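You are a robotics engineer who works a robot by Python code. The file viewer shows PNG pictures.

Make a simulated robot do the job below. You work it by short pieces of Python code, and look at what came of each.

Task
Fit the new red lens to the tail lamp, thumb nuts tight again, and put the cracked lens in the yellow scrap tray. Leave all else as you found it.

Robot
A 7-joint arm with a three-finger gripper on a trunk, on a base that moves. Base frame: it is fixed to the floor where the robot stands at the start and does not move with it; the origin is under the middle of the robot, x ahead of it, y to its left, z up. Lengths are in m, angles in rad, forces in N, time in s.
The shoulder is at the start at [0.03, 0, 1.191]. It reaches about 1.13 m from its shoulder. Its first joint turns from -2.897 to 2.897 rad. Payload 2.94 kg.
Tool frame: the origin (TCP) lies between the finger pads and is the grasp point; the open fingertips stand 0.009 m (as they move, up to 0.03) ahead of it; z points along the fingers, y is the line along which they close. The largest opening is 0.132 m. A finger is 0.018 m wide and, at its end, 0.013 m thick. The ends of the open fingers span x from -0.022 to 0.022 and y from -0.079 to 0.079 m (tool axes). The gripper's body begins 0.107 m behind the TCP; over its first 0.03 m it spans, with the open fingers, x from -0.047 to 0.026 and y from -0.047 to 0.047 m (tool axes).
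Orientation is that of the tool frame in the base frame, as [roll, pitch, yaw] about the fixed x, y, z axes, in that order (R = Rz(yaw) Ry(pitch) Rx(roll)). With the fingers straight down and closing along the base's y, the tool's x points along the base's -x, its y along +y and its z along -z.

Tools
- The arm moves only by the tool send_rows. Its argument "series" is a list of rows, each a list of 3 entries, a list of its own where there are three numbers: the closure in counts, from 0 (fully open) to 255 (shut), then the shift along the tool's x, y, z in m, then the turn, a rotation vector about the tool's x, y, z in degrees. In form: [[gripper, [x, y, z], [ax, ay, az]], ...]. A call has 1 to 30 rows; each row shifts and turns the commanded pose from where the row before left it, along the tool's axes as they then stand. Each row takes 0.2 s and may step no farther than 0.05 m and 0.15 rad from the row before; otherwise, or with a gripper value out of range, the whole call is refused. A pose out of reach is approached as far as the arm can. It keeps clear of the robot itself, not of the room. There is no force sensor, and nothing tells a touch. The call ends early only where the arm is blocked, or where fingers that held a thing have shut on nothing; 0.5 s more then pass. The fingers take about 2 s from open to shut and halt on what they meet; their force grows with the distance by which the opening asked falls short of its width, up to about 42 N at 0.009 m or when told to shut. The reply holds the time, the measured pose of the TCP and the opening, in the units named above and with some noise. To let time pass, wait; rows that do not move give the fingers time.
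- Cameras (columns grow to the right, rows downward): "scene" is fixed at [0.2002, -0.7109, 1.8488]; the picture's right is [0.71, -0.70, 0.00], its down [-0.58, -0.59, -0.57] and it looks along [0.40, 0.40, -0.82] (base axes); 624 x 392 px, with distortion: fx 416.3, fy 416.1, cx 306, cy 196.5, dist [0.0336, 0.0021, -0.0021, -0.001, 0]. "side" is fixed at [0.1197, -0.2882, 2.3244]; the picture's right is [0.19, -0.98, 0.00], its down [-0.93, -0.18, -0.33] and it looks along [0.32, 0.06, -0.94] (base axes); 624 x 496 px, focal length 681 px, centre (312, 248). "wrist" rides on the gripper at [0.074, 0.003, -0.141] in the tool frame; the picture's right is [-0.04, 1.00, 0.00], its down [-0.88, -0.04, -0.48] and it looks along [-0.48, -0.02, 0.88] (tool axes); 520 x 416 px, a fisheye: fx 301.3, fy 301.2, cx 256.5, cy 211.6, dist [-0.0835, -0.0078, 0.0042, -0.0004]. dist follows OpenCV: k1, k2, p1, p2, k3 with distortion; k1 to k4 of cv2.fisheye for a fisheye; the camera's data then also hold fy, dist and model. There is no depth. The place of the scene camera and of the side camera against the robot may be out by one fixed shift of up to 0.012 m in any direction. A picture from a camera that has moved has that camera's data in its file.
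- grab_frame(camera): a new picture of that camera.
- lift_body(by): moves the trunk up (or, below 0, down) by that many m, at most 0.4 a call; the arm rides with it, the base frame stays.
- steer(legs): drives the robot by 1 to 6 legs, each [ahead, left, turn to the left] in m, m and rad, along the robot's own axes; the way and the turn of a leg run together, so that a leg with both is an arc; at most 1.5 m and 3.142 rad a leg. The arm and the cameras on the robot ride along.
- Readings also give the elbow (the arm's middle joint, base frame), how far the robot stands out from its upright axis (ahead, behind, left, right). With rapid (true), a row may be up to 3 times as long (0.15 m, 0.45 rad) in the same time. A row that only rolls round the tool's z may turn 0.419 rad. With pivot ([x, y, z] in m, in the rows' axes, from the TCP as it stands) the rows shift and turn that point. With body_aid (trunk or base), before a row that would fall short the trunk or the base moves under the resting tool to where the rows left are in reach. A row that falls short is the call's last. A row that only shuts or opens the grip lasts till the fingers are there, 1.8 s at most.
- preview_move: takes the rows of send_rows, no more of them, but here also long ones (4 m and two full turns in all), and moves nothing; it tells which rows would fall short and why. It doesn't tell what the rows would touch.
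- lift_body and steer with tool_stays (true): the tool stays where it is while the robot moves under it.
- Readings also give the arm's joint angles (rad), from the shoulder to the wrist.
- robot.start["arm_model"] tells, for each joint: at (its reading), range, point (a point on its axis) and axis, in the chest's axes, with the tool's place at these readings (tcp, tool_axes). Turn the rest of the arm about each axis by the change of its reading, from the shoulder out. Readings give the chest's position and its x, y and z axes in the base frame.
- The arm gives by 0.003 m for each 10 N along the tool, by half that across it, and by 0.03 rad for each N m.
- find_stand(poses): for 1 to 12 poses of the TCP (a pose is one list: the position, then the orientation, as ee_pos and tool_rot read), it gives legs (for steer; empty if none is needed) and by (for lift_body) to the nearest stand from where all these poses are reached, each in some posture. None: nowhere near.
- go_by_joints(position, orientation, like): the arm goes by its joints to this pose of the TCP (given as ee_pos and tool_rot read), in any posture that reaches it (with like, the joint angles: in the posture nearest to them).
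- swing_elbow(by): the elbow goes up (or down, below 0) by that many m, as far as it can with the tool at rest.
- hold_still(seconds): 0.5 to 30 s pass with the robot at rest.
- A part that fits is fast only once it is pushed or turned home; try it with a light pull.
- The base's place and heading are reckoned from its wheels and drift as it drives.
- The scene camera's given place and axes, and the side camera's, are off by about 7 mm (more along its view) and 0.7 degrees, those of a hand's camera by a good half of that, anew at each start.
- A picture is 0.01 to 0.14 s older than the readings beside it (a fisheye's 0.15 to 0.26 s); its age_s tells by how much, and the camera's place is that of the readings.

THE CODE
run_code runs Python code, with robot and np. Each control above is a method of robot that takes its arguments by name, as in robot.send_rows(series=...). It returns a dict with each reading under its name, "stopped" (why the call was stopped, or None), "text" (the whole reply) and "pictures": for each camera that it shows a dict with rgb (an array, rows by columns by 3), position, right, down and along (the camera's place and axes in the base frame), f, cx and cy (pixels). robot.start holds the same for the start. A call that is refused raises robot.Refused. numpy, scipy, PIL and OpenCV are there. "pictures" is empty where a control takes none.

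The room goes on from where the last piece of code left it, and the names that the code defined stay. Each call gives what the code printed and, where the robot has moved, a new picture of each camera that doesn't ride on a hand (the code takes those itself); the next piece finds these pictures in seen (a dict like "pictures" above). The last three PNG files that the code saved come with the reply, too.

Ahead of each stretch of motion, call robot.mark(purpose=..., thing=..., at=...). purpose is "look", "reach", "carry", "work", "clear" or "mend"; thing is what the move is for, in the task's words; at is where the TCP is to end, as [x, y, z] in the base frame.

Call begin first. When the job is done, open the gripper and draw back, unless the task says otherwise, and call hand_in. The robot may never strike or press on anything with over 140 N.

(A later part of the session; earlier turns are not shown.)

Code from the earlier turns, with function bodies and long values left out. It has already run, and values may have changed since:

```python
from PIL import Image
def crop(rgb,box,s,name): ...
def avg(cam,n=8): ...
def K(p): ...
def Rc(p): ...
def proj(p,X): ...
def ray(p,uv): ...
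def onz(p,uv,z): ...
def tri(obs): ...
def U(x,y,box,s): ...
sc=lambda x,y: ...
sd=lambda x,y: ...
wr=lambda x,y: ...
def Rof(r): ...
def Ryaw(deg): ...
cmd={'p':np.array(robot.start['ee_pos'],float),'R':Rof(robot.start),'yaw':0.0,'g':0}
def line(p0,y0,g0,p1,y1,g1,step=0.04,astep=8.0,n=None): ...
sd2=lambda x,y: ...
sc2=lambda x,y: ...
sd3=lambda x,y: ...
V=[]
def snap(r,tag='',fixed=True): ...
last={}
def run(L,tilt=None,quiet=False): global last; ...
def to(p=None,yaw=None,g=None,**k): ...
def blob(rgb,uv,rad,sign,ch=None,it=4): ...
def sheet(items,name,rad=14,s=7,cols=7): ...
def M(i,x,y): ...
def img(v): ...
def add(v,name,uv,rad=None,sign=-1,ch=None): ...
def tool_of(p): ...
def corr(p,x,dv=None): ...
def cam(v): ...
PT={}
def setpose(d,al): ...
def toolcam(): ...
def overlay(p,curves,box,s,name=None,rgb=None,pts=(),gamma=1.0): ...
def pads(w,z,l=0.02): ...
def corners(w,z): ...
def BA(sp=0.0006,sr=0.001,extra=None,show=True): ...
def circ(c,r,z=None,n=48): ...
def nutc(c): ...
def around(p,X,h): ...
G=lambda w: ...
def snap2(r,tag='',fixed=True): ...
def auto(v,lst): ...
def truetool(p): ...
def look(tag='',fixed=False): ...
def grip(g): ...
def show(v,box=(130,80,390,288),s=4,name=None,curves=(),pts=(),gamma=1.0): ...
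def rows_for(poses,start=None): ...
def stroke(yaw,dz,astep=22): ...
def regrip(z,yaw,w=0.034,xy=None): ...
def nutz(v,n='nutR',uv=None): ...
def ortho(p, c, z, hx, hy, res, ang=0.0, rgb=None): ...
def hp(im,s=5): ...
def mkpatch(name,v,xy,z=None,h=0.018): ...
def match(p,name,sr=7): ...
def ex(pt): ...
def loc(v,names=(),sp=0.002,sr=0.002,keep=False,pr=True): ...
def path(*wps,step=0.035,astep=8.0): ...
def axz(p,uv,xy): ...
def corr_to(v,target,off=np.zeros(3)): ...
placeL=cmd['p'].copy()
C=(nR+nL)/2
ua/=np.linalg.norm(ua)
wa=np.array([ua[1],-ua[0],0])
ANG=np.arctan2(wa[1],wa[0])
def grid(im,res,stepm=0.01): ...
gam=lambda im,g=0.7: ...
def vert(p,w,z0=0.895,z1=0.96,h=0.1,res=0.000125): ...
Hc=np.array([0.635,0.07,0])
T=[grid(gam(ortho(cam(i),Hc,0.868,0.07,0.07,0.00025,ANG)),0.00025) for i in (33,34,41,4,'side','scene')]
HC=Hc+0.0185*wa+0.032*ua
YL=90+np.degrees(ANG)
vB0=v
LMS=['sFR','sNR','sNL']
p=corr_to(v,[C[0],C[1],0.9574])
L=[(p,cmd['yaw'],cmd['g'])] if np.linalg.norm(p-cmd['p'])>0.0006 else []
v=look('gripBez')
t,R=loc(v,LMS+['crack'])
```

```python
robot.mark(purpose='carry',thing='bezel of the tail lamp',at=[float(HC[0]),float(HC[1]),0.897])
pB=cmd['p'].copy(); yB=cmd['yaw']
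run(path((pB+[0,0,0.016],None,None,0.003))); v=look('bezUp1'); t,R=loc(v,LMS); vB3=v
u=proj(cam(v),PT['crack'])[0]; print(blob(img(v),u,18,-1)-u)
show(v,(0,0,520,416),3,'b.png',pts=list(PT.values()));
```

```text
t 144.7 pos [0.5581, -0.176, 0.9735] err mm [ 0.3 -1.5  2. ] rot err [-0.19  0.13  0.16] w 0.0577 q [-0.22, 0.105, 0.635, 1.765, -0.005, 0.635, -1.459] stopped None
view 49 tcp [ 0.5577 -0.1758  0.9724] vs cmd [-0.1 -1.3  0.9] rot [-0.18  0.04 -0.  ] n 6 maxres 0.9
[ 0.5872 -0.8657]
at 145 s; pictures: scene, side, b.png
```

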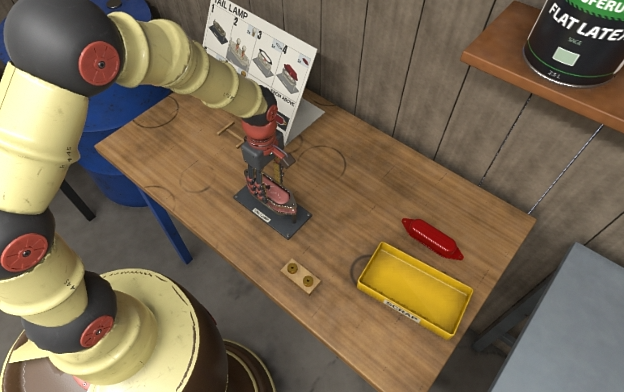

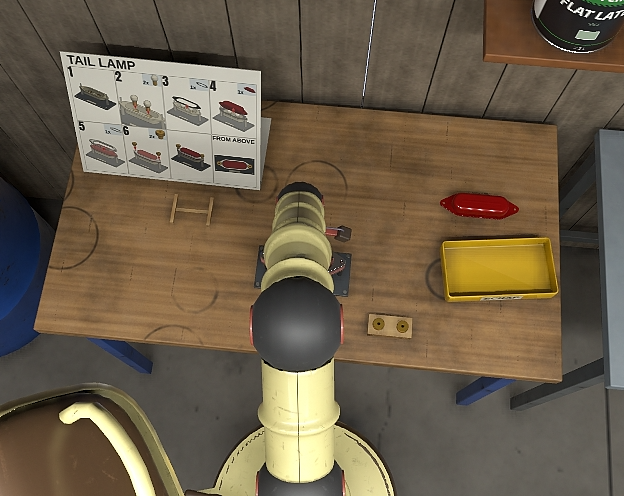

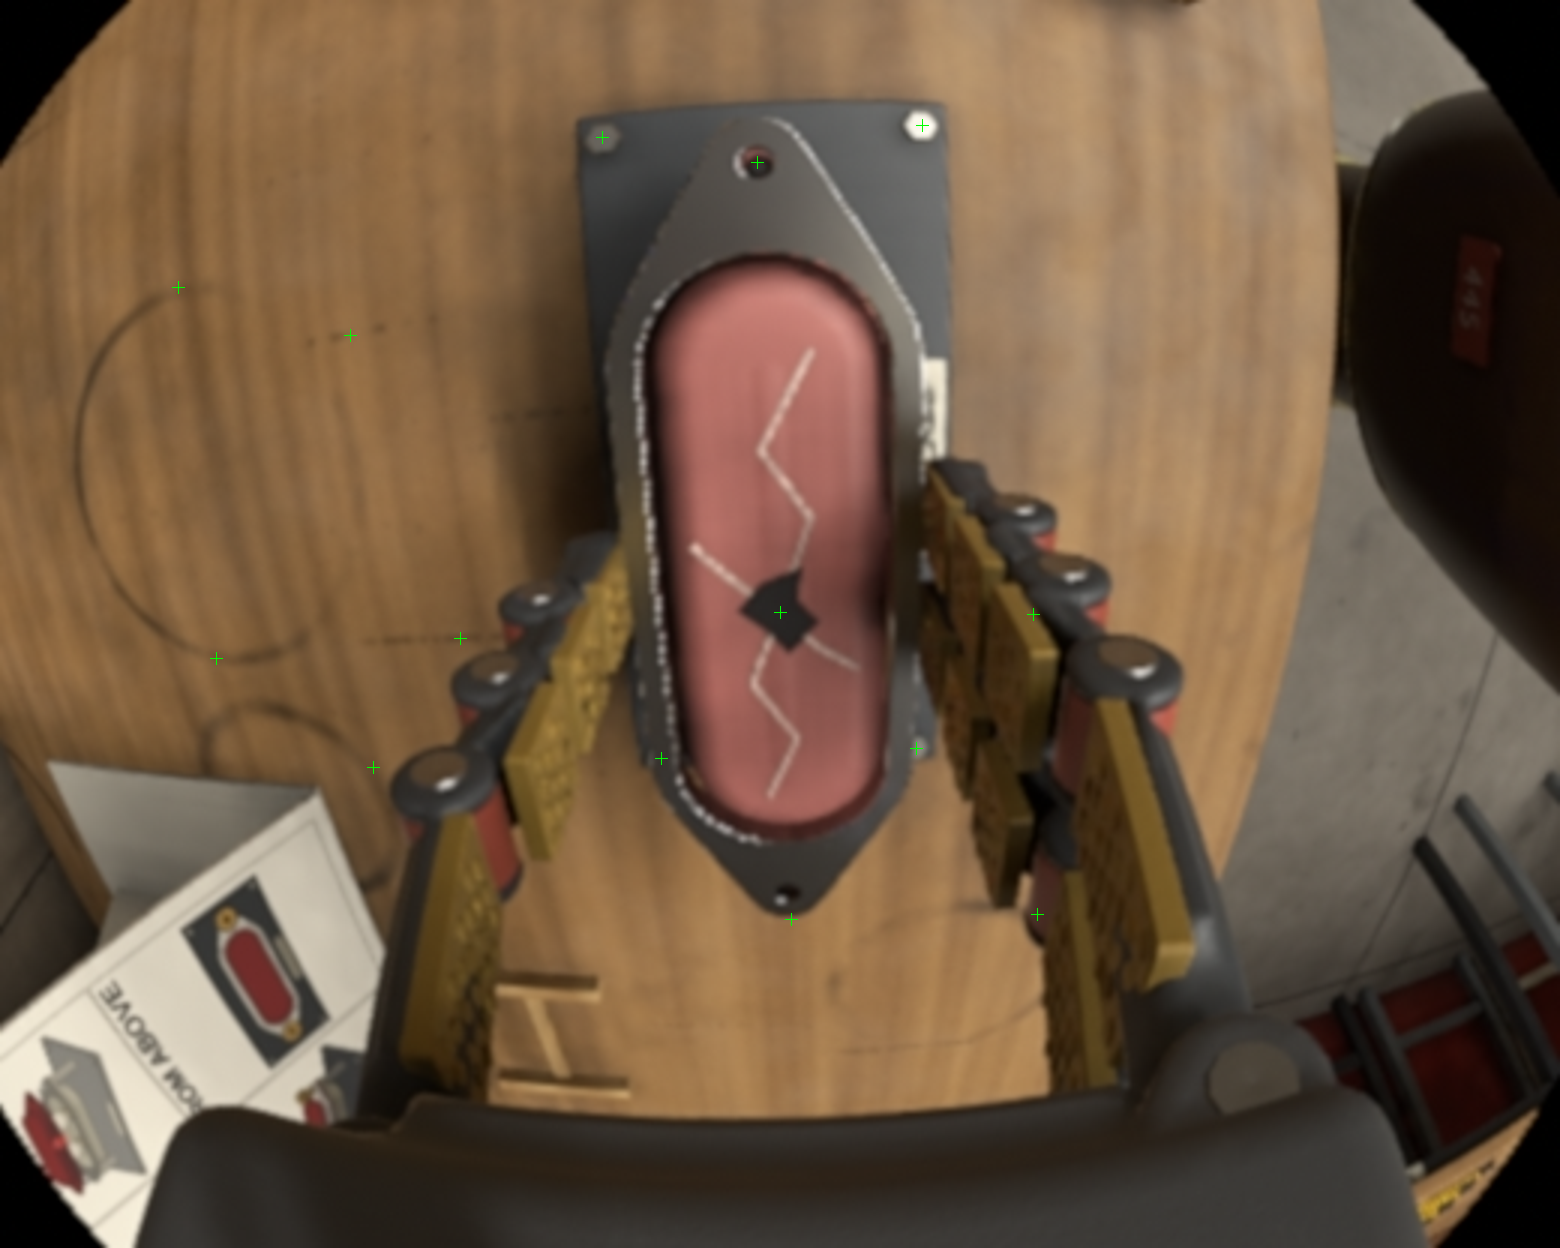

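```python
run(path((pB+[0,0,0.03],None,None,0.007),(pB+[0.003,0.008,0.05],None,None,0.022),([HC[0]-0.02,HC[1]-0.06,1.0],),([HC[0],HC[1],0.955],None,None,0.028),([HC[0],HC[1],0.92],None,None,0.018))); v=look('overH',True); t,R=loc(v,['sFL','sNL']); vH0=v
show(v,(0,0,520,416),3,'b.png',pts=list(PT.values()));
Image.fromarray(np.hstack([grid(gam(ortho(cam(i),HC,0.867,0.06,0.07,0.00025,ANG)),0.00025) for i in (v,41,49)])).save('a.png')
```

```text
t 148.6 pos [0.65, 0.105, 0.9183] err mm [-0.3  1.4 -1.7] rot err [-0.19  0.13  0.16] w 0.0577 q [-0.599, 0.613, 0.476, 1.22, -0.003, 0.827, -1.082] stopped None
view 50 tcp [0.6497 0.1024 0.9203] vs cmd [-0.6 -1.2  0.3] rot [-0.12  0.06  0.06] n 1 maxres 0.0
at 149 s; pictures: scene, side, b.png, a.png
```

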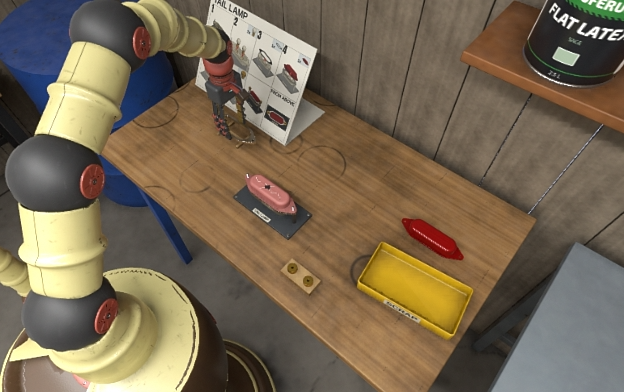

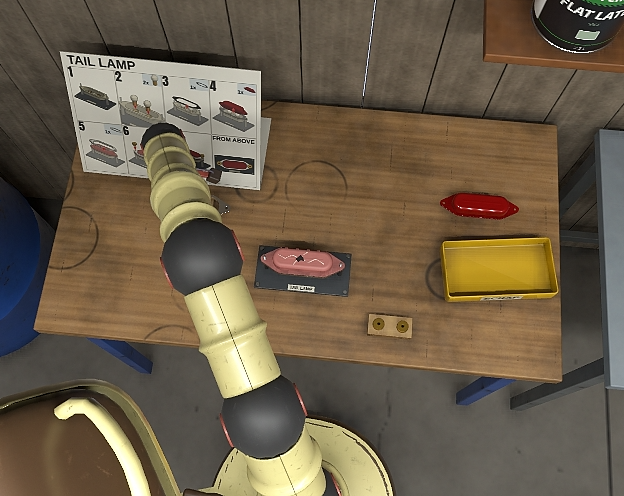

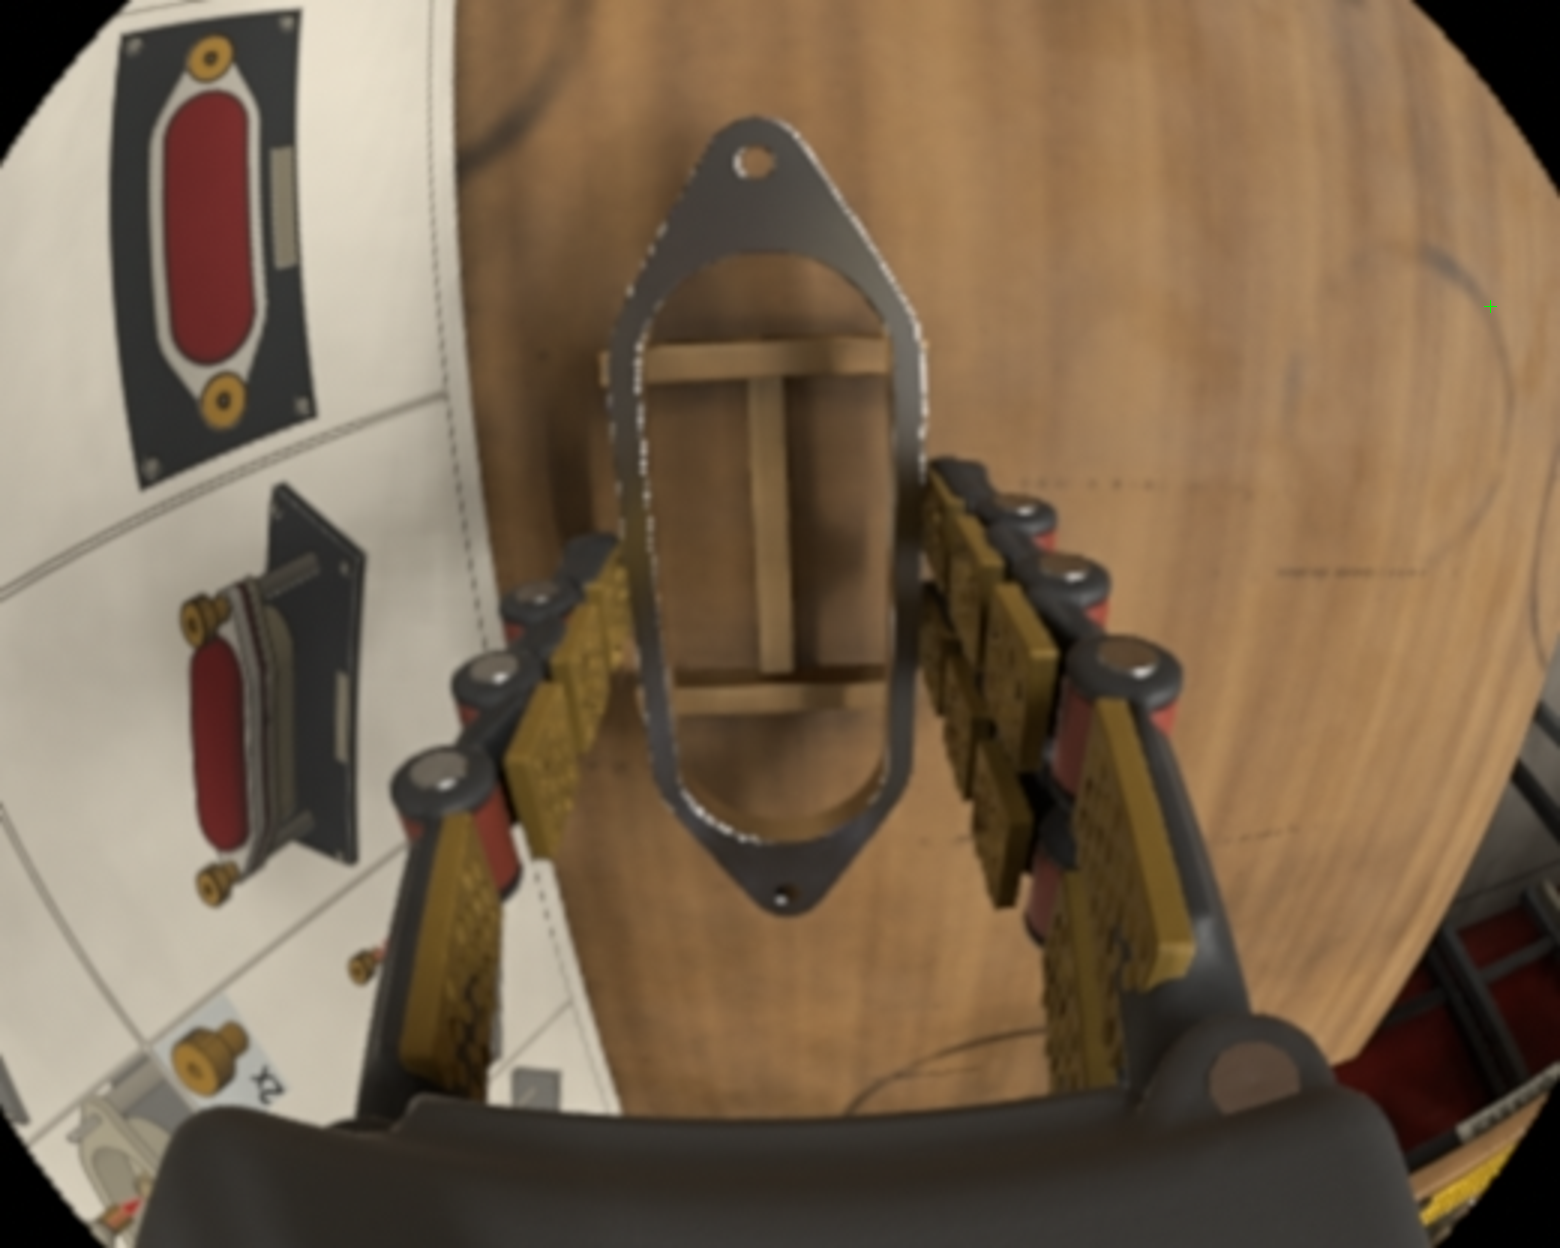

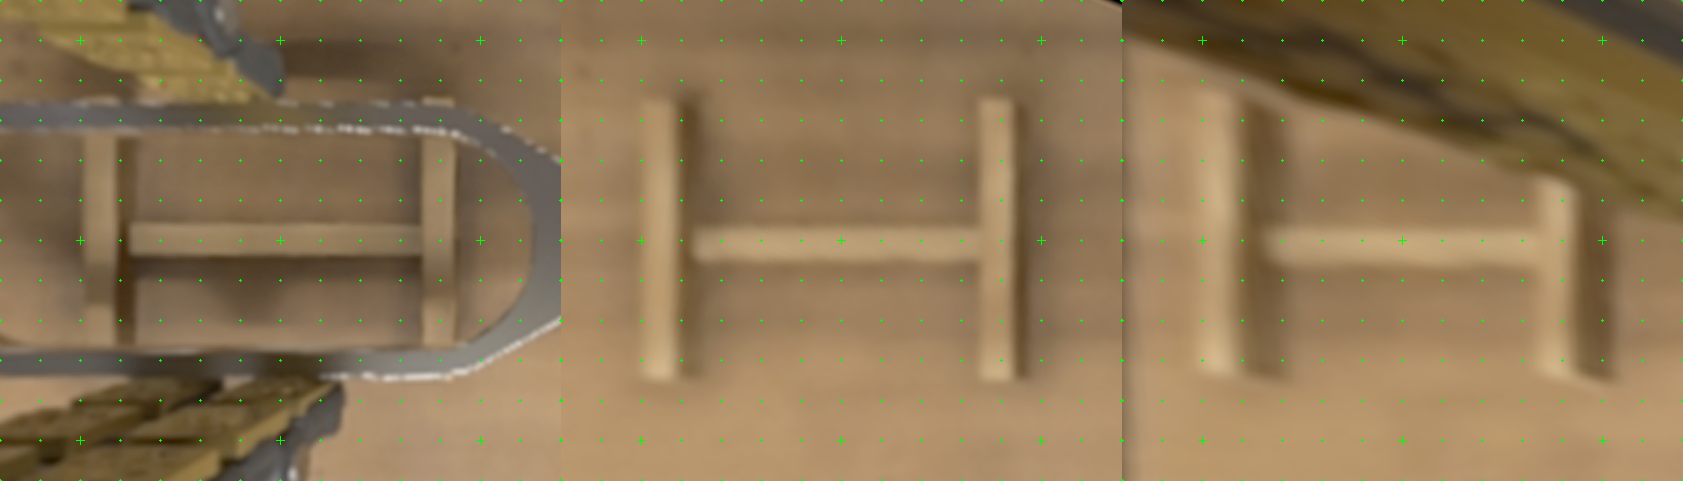

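```python
p=cmd['p']+0.003*ua+[0.0005,0,0]; p[2]=0.8975
p1=p.copy(); p1[2]=0.905
run(path((p1,None,None,0.008),(p,None,None,0.003))); v=look('onH'); t,R=loc(v); vH1=v
show(v,(0,0,520,416),2,'b.png',pts=list(PT.values()));
Image.fromarray(np.hstack([grid(gam(ortho(cam(i),HC,0.868,0.06,0.1,0.00025,ANG)),0.00025) for i in (vH0,v)])).save('a.png')
```

```text
t 150.6 pos [0.6486, 0.1072, 0.9001] err mm [-1.9  0.6  2.6] rot err [ 0.07 -0.08  0.16] w 0.0577 q [-0.602, 0.637, 0.489, 1.213, -0.002, 0.794, -1.08] stopped None
no landmarks
at 151 s; pictures: scene, side, b.png, a.png
```

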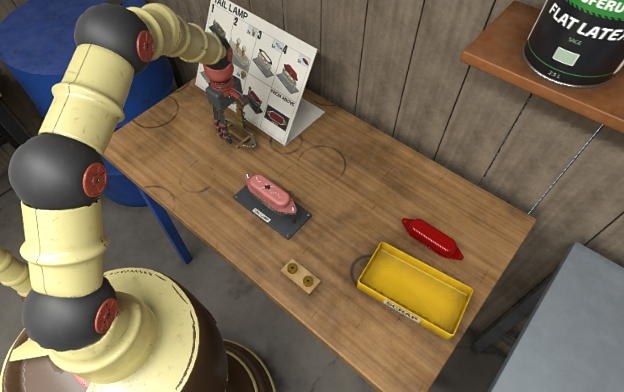

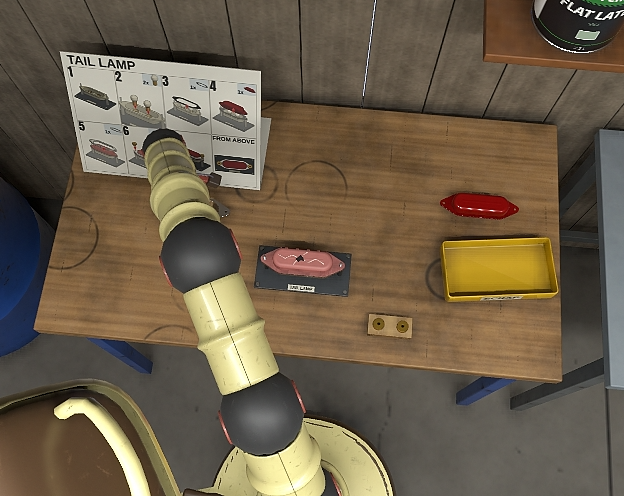

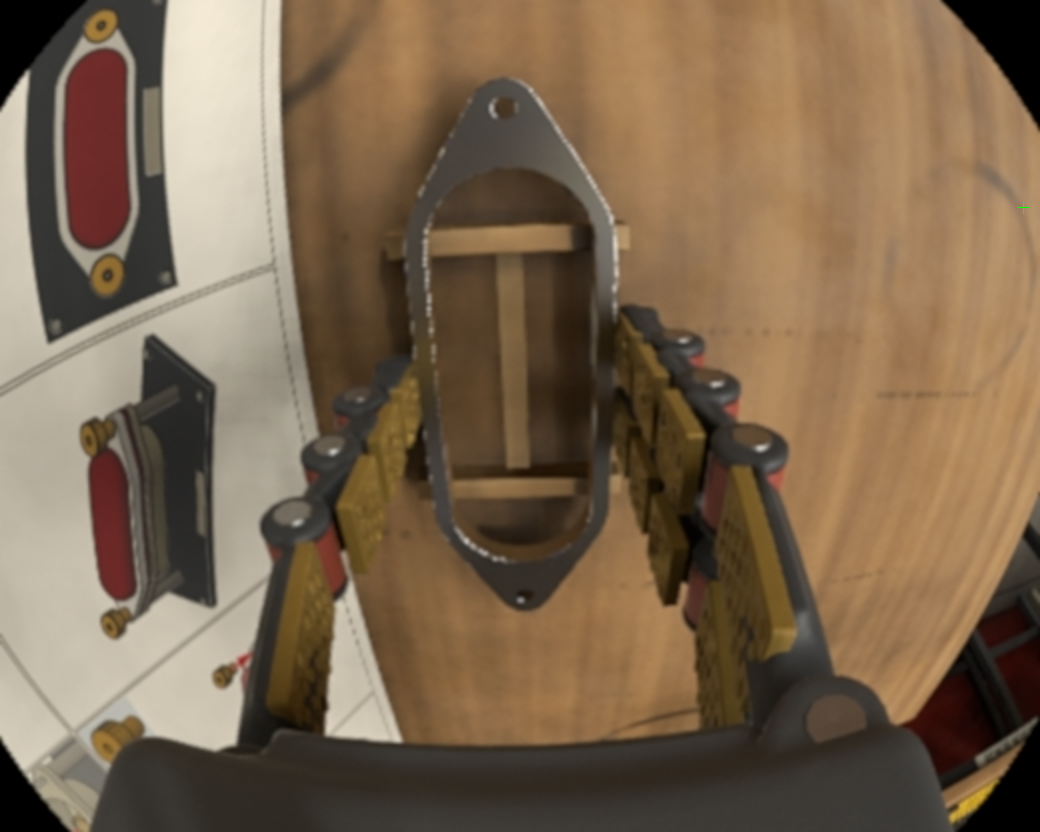

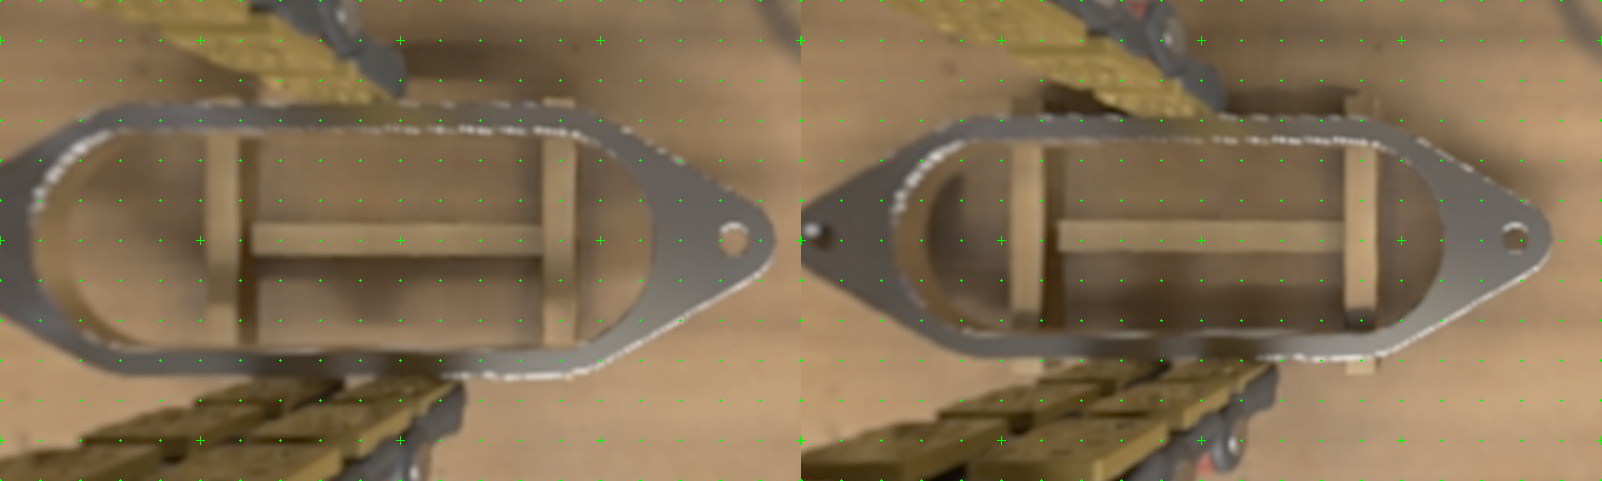

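```python
run(path((cmd['p']-[0,0,0.003],None,None,0.0015))); v=look('onH2'); vH2=v
print(tool_of(V[vH1]['raw'])[0],tool_of(V[v]['raw'])[0])
Image.fromarray(np.hstack([grid(gam(ortho(cam(vH1),HC,0.868,0.06,0.1,0.00025,ANG,rgb=img(i))),0.00025) for i in (vH1,v)])).save('a.png')
```

```text
t 151.6 pos [0.6489, 0.1072, 0.8989] err mm [-1.6  0.6  4.4] rot err [-0.19  0.13  0.16] w 0.0577 q [-0.604, 0.648, 0.483, 1.203, -0.002, 0.805, -1.077] stopped None
[0.65   0.1059 0.9004] [0.6507 0.1076 0.8986]
at 152 s; pictures: scene, side, a.png
```

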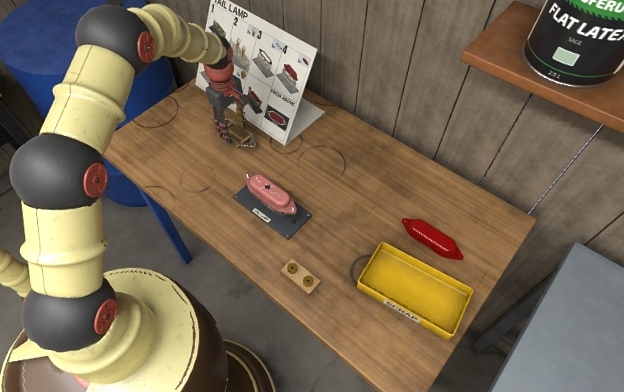

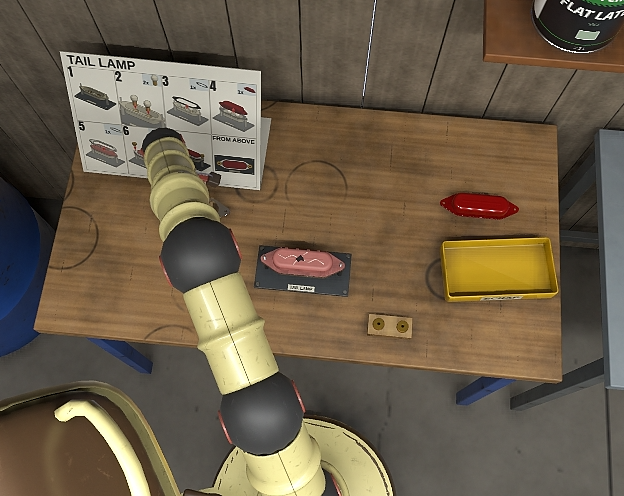

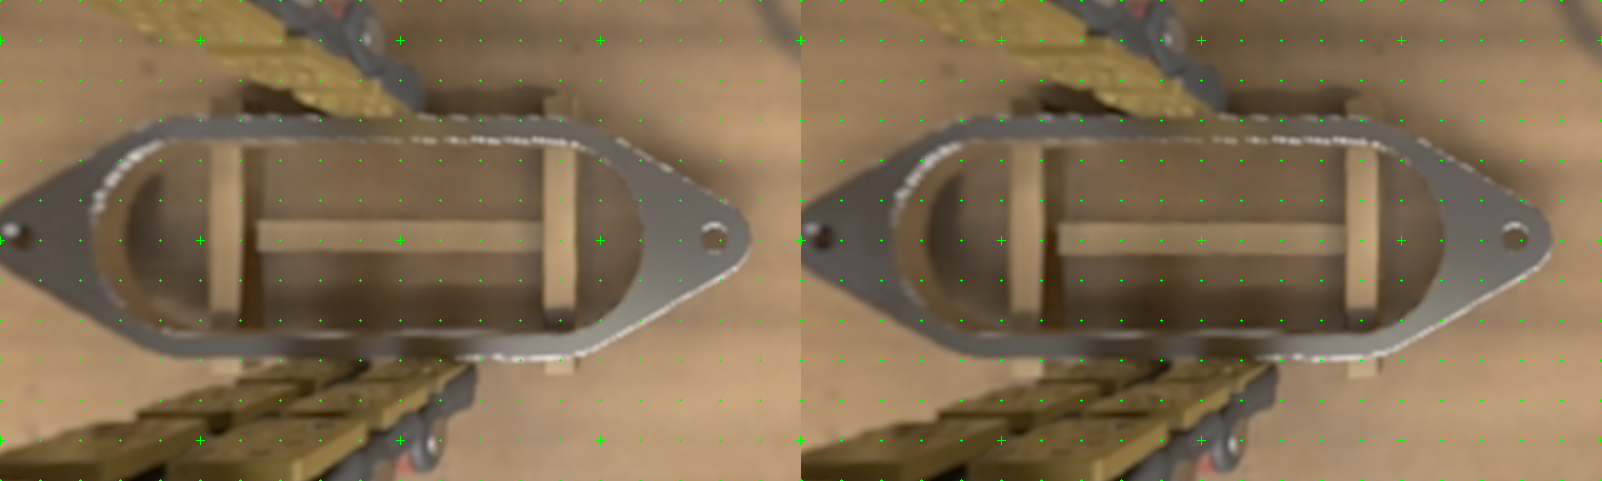

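```python
placeB=cmd['p'].copy()
robot.mark(purpose='clear',thing='bezel of the tail lamp',at=[float(placeB[0]),float(placeB[1]),0.94])
run([(cmd['p'].copy(),cmd['yaw'],G(0.074))]+path((cmd['p']+[0,0,0.04],None,G(0.074),0.02)))
vleftB=snap2(last,'leftB',False)
robot.mark(purpose='reach',thing='cracked lens',at=[float(C[0]),float(C[1]),0.96])
run(path(([0.63,0.06,1.0],None,G(0.062)),([C[0]+0.008,C[1]+0.03,1.008],),([C[0],C[1],0.985],None,None,0.02))); v=look('aboveLens',True); t,R=loc(v,LMS); vC0=v
u=proj(cam(v),PT['crack'])[0]; print(onz(cam(v),blob(img(v),u,16,-1),PT['crack'][2])-PT['crack'])
show(v,(0,0,520,416),3,'b.png',pts=list(PT.values()));show(vleftB,(0,0,520,416),2,'a.png');
```

```text
t 154.6 pos [0.6511, 0.1082, 0.9369] err mm [0.6 1.6 2.4] rot err [ 0.13 -0.19  0.1 ] w 0.0741 q [-0.602, 0.597, 0.466, 1.222, 0.0, 0.846, -1.08] stopped None
t 158.1 pos [0.5563, -0.1753, 0.9897] err mm [-0.7 -1.2  4.7] rot err [ 0.02 -0.15  0.1 ] w 0.0618 q [-0.222, 0.077, 0.625, 1.772, 0.002, 0.661, -1.464] stopped None
view 54 tcp [ 0.5561 -0.1749  0.9885] vs cmd [-0.9 -0.8  3.5] rot [-0.02 -0.11  0.06] n 6 maxres 0.2
[-0.0004 -0.0005  0.    ]
at 159 s; pictures: scene, side, b.png, a.png
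```

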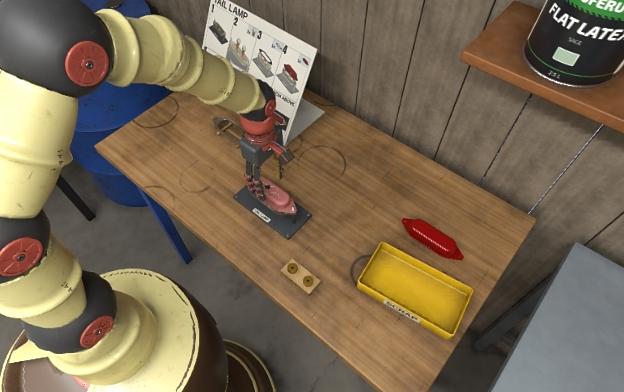

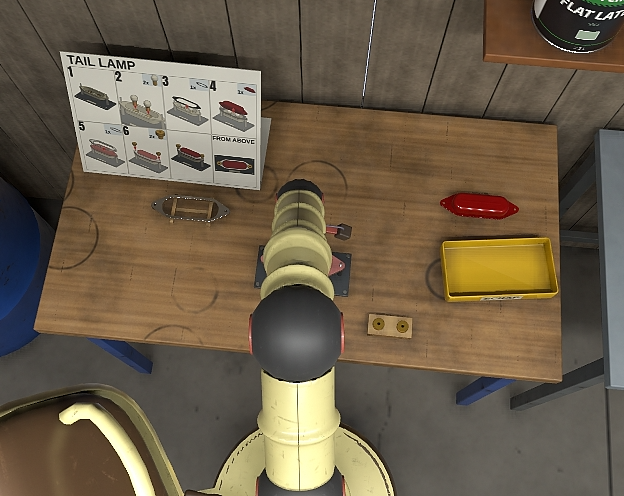

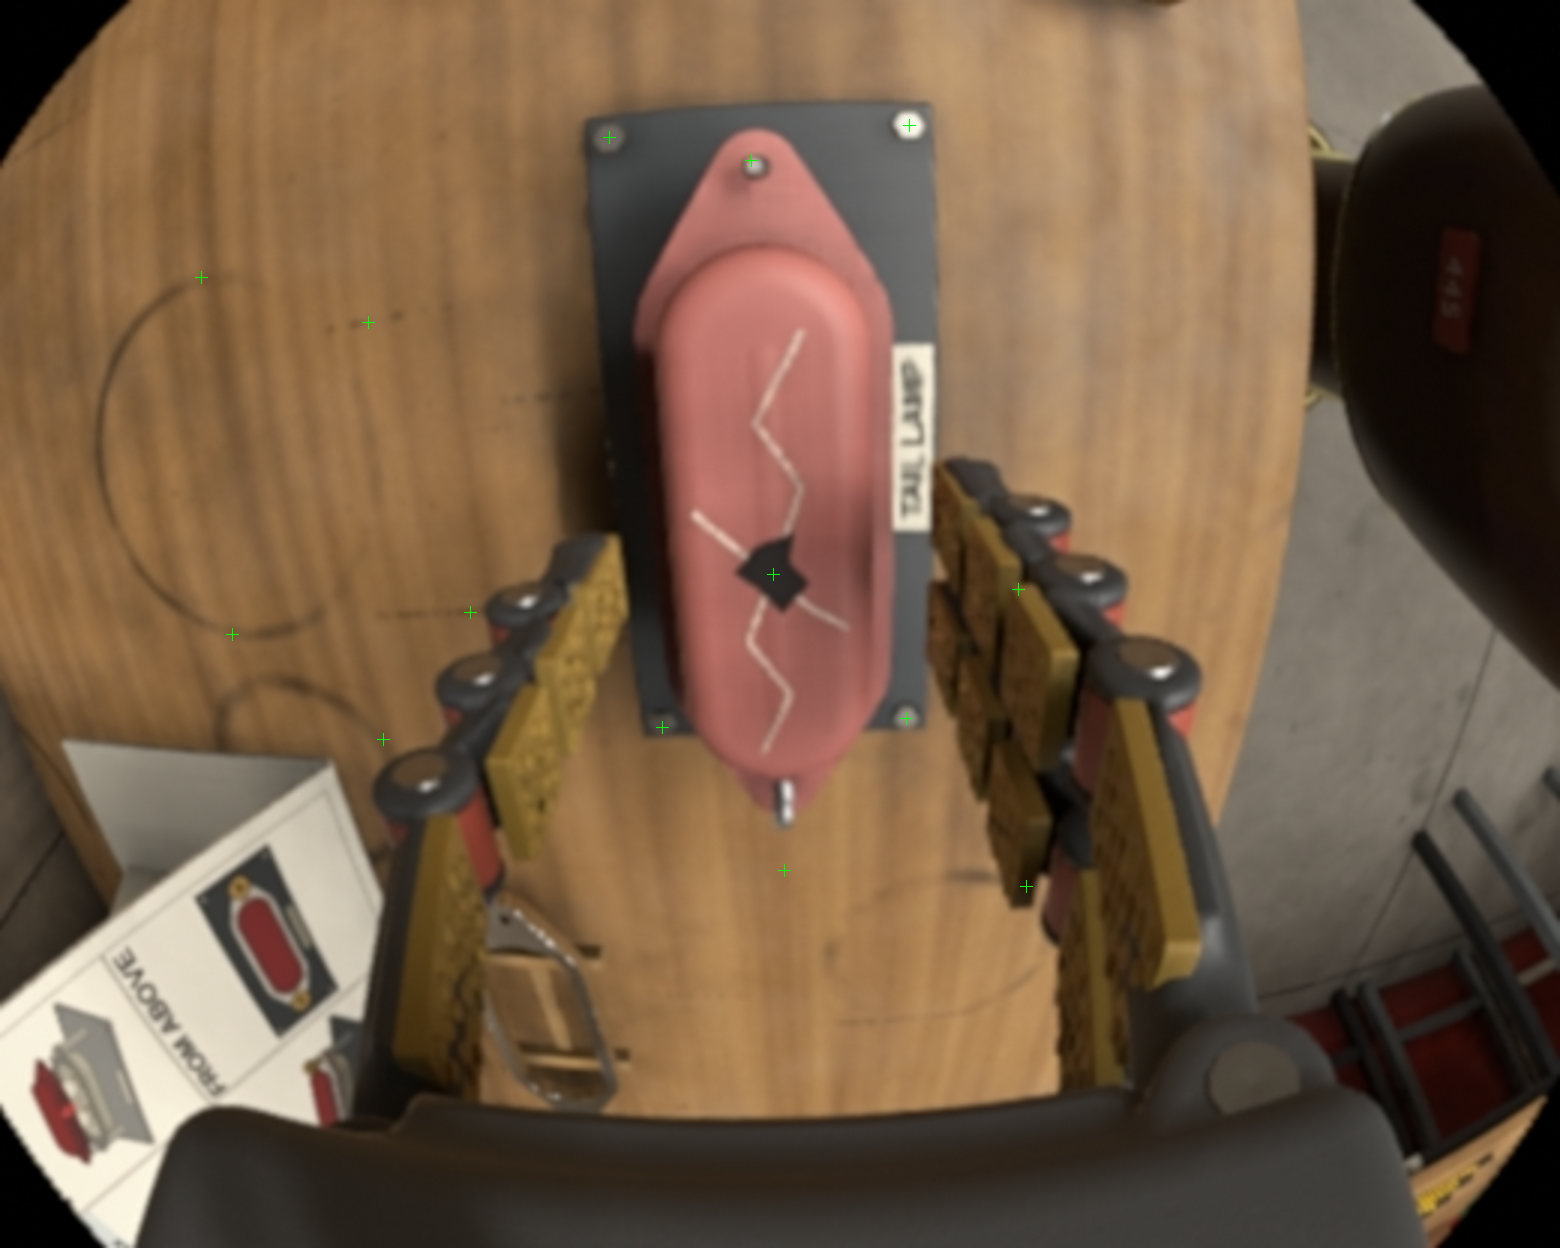

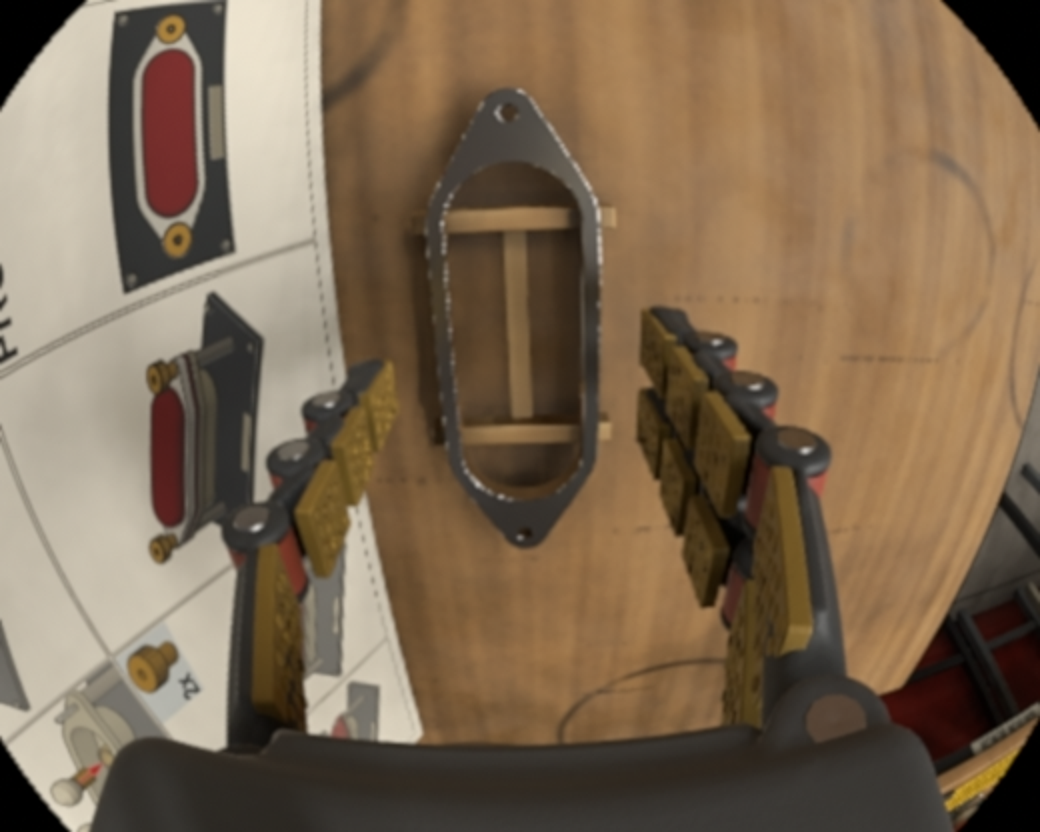

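```python
p=corr_to(vC0,[C[0]-0.0002,C[1]-0.0002,0.9605]); 
run(path((p,YL+0.15,None,0.008))); v=look('atLens'); t,R=loc(v,LMS); print(R.T@(C-t)); vC1=v
p=corr_to(v,[C[0]-0.0002,C[1]-0.0002,0.960]); print(p-cmd['p'])
L=[(p,cmd['yaw'],cmd['g'])] if np.linalg.norm(p-cmd['p'])>0.0008 else []
run(L+[(p if L else cmd['p'].copy(),cmd['yaw'],G(0.038))]); v=look('gripLens'); t,R=loc(v,LMS); print(R.T@(C-t)); vC2=v
show(v,(0,0,520,416),2,'a.png',pts=list(PT.values()));
if 0.039<last['width']<0.047:
    robot.mark(purpose='carry',thing='cracked lens',at=[0.637,-0.596,0.9])
    pC=cmd['p'].copy()
    run(path((pC+[0,0,0.021],None,None,0.003),(pC+[0,0,0.045],None,None,0.008))); v=look('lensUp',True); t,R=loc(v,['sFR','sNR']); vC3=v
    show(v,(0,0,520,416),2,'b.png',pts=list(PT.values()));
    crop(V[v]['scene']['rgb'],(225,150,325,250),9,'c.png')
```

```text
t 159.9 pos [0.556, -0.1741, 0.9585] err mm [-1.7 -0.6  1.5] rot err [ 0.02 -0.15  0.15] w 0.0618 q [-0.222, 0.119, 0.654, 1.759, 0.002, 0.602, -1.463] stopped None
view 55 tcp [ 0.5568 -0.174   0.9584] vs cmd [-0.9 -0.5  1.4] rot [-0.04 -0.05  0.04] n 6 maxres 0.3
[ 0.0001 -0.0002 -0.0007]
[-0.     -0.0003  0.0016]
t 162.0 pos [0.5573, -0.1734, 0.9603] err mm [-0.4  0.4  1.7] rot err [-0.05 -0.04  0.21] w 0.0442 q [-0.223, 0.119, 0.653, 1.758, 0.0, 0.609, -1.461] stopped None
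view 56 tcp [ 0.5567 -0.1745  0.9599] vs cmd [-1.  -0.7  1.2] rot [-0.08  0.02  0.09] n 6 maxres 0.3
[-0.0004 -0.0004  0.0008]
t 164.9 pos [0.5563, -0.1733, 1.0045] err mm [-1.4  0.5  0.9] rot err [ 0.   -0.03  0.21] w 0.0442 q [-0.223, 0.063, 0.607, 1.768, 0.0, 0.7, -1.459] stopped None
view 57 tcp [ 0.5574 -0.1737  1.0044] vs cmd [-0.2  0.1  0.7] rot [-0.08  0.03  0.14] n 7 maxres 0.5
at 165 s; pictures: scene, side, a.png, b.png, c.png
```

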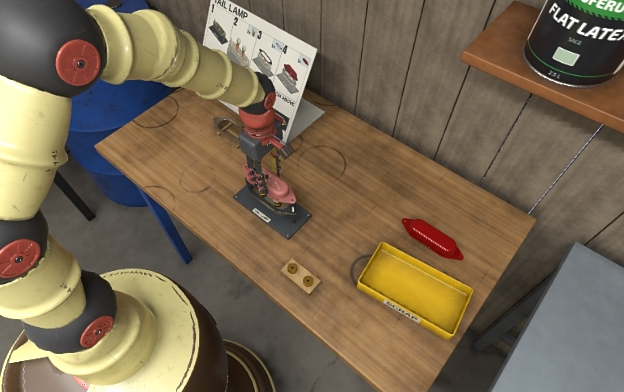

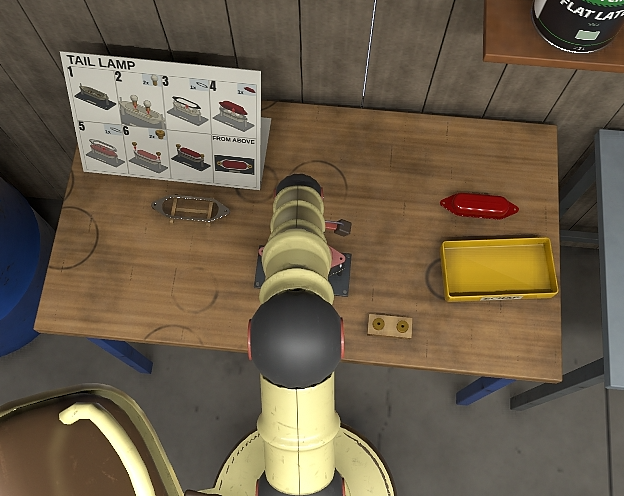

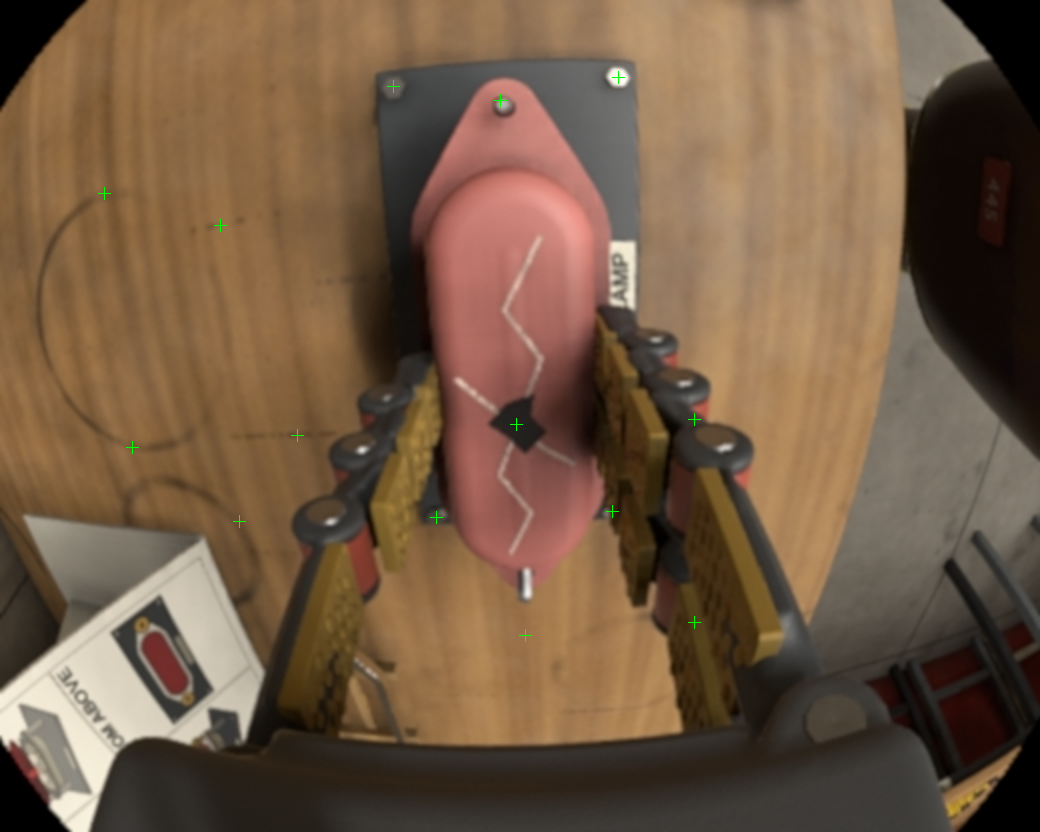

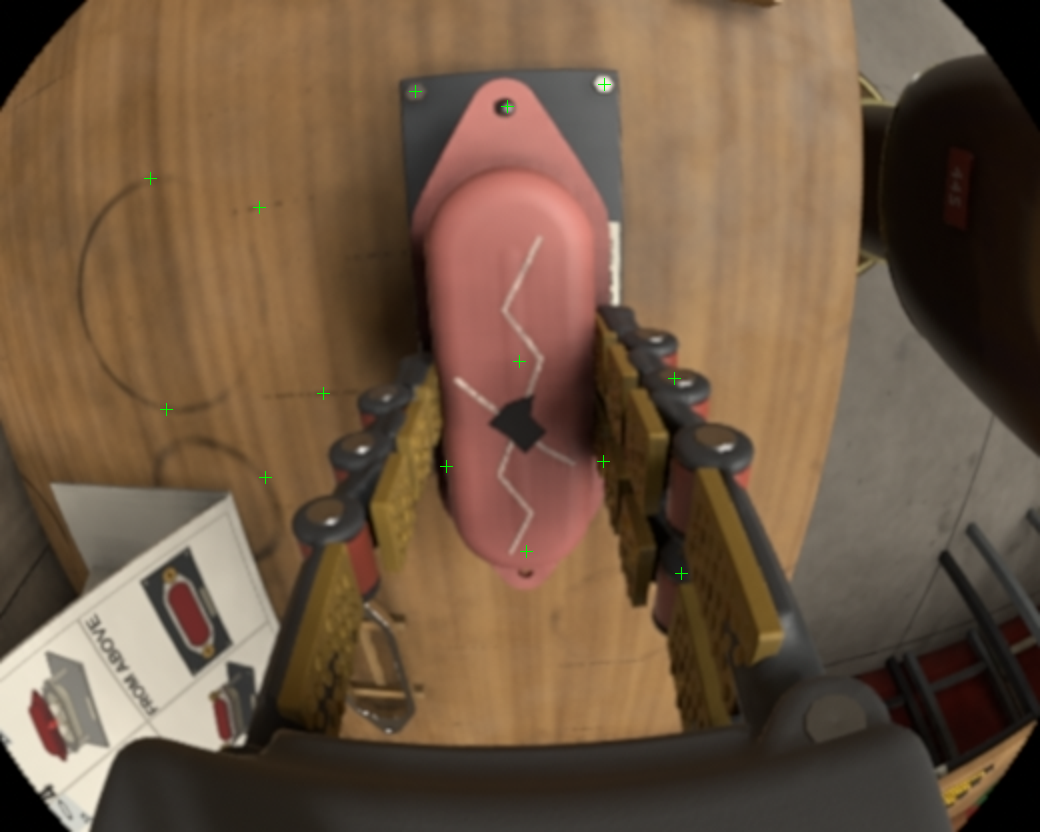

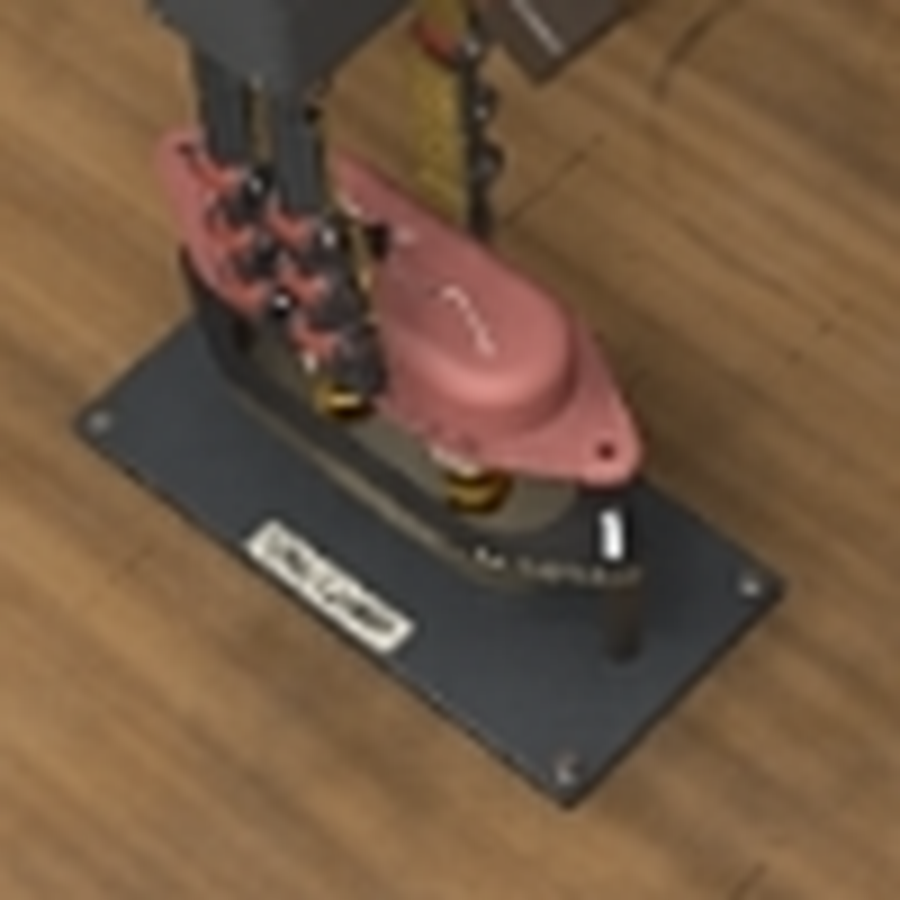

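```python
TR=np.array([0.637,-0.596,0.9])
run(path(([0.625,-0.54,0.99],102),([TR[0],TR[1],0.955],103,None,0.024))); v=look('overTray',True); t,R=loc(v); vT0=v
show(v,(0,0,520,416),2,'a.png',pts=list(PT.values())+[[0.6719,-0.4671,0.9003],[0.7256,-0.6969,0.8995],[0.6013,-0.7241,0.9048],[0.5494,-0.4953,0.8992]]);
Image.fromarray(grid(gam(ortho(cam(v),TR,0.9,0.08,0.14,0.00025,np.radians(13))),0.00025)).save('b.png')
crop(gam(V[v]['side']['rgb']),(245,230,365,305),10,'c.png')
```

```text
t 169.4 pos [0.6372, -0.5984, 0.9556] err mm [ 0.2 -2.4  0.6] rot err [ 0.24 -0.27  0.11] w 0.0442 q [0.517, 0.466, 0.515, 1.351, 0.01, 0.803, -2.332] stopped None
view 58 tcp [ 0.6367 -0.5975  0.9536] vs cmd [-0.3 -1.5 -1.4] rot [ 0.06 -0.09  0.02] n 1 maxres 0.0
at 170 s; pictures: scene, side, a.png, b.png, c.png
```

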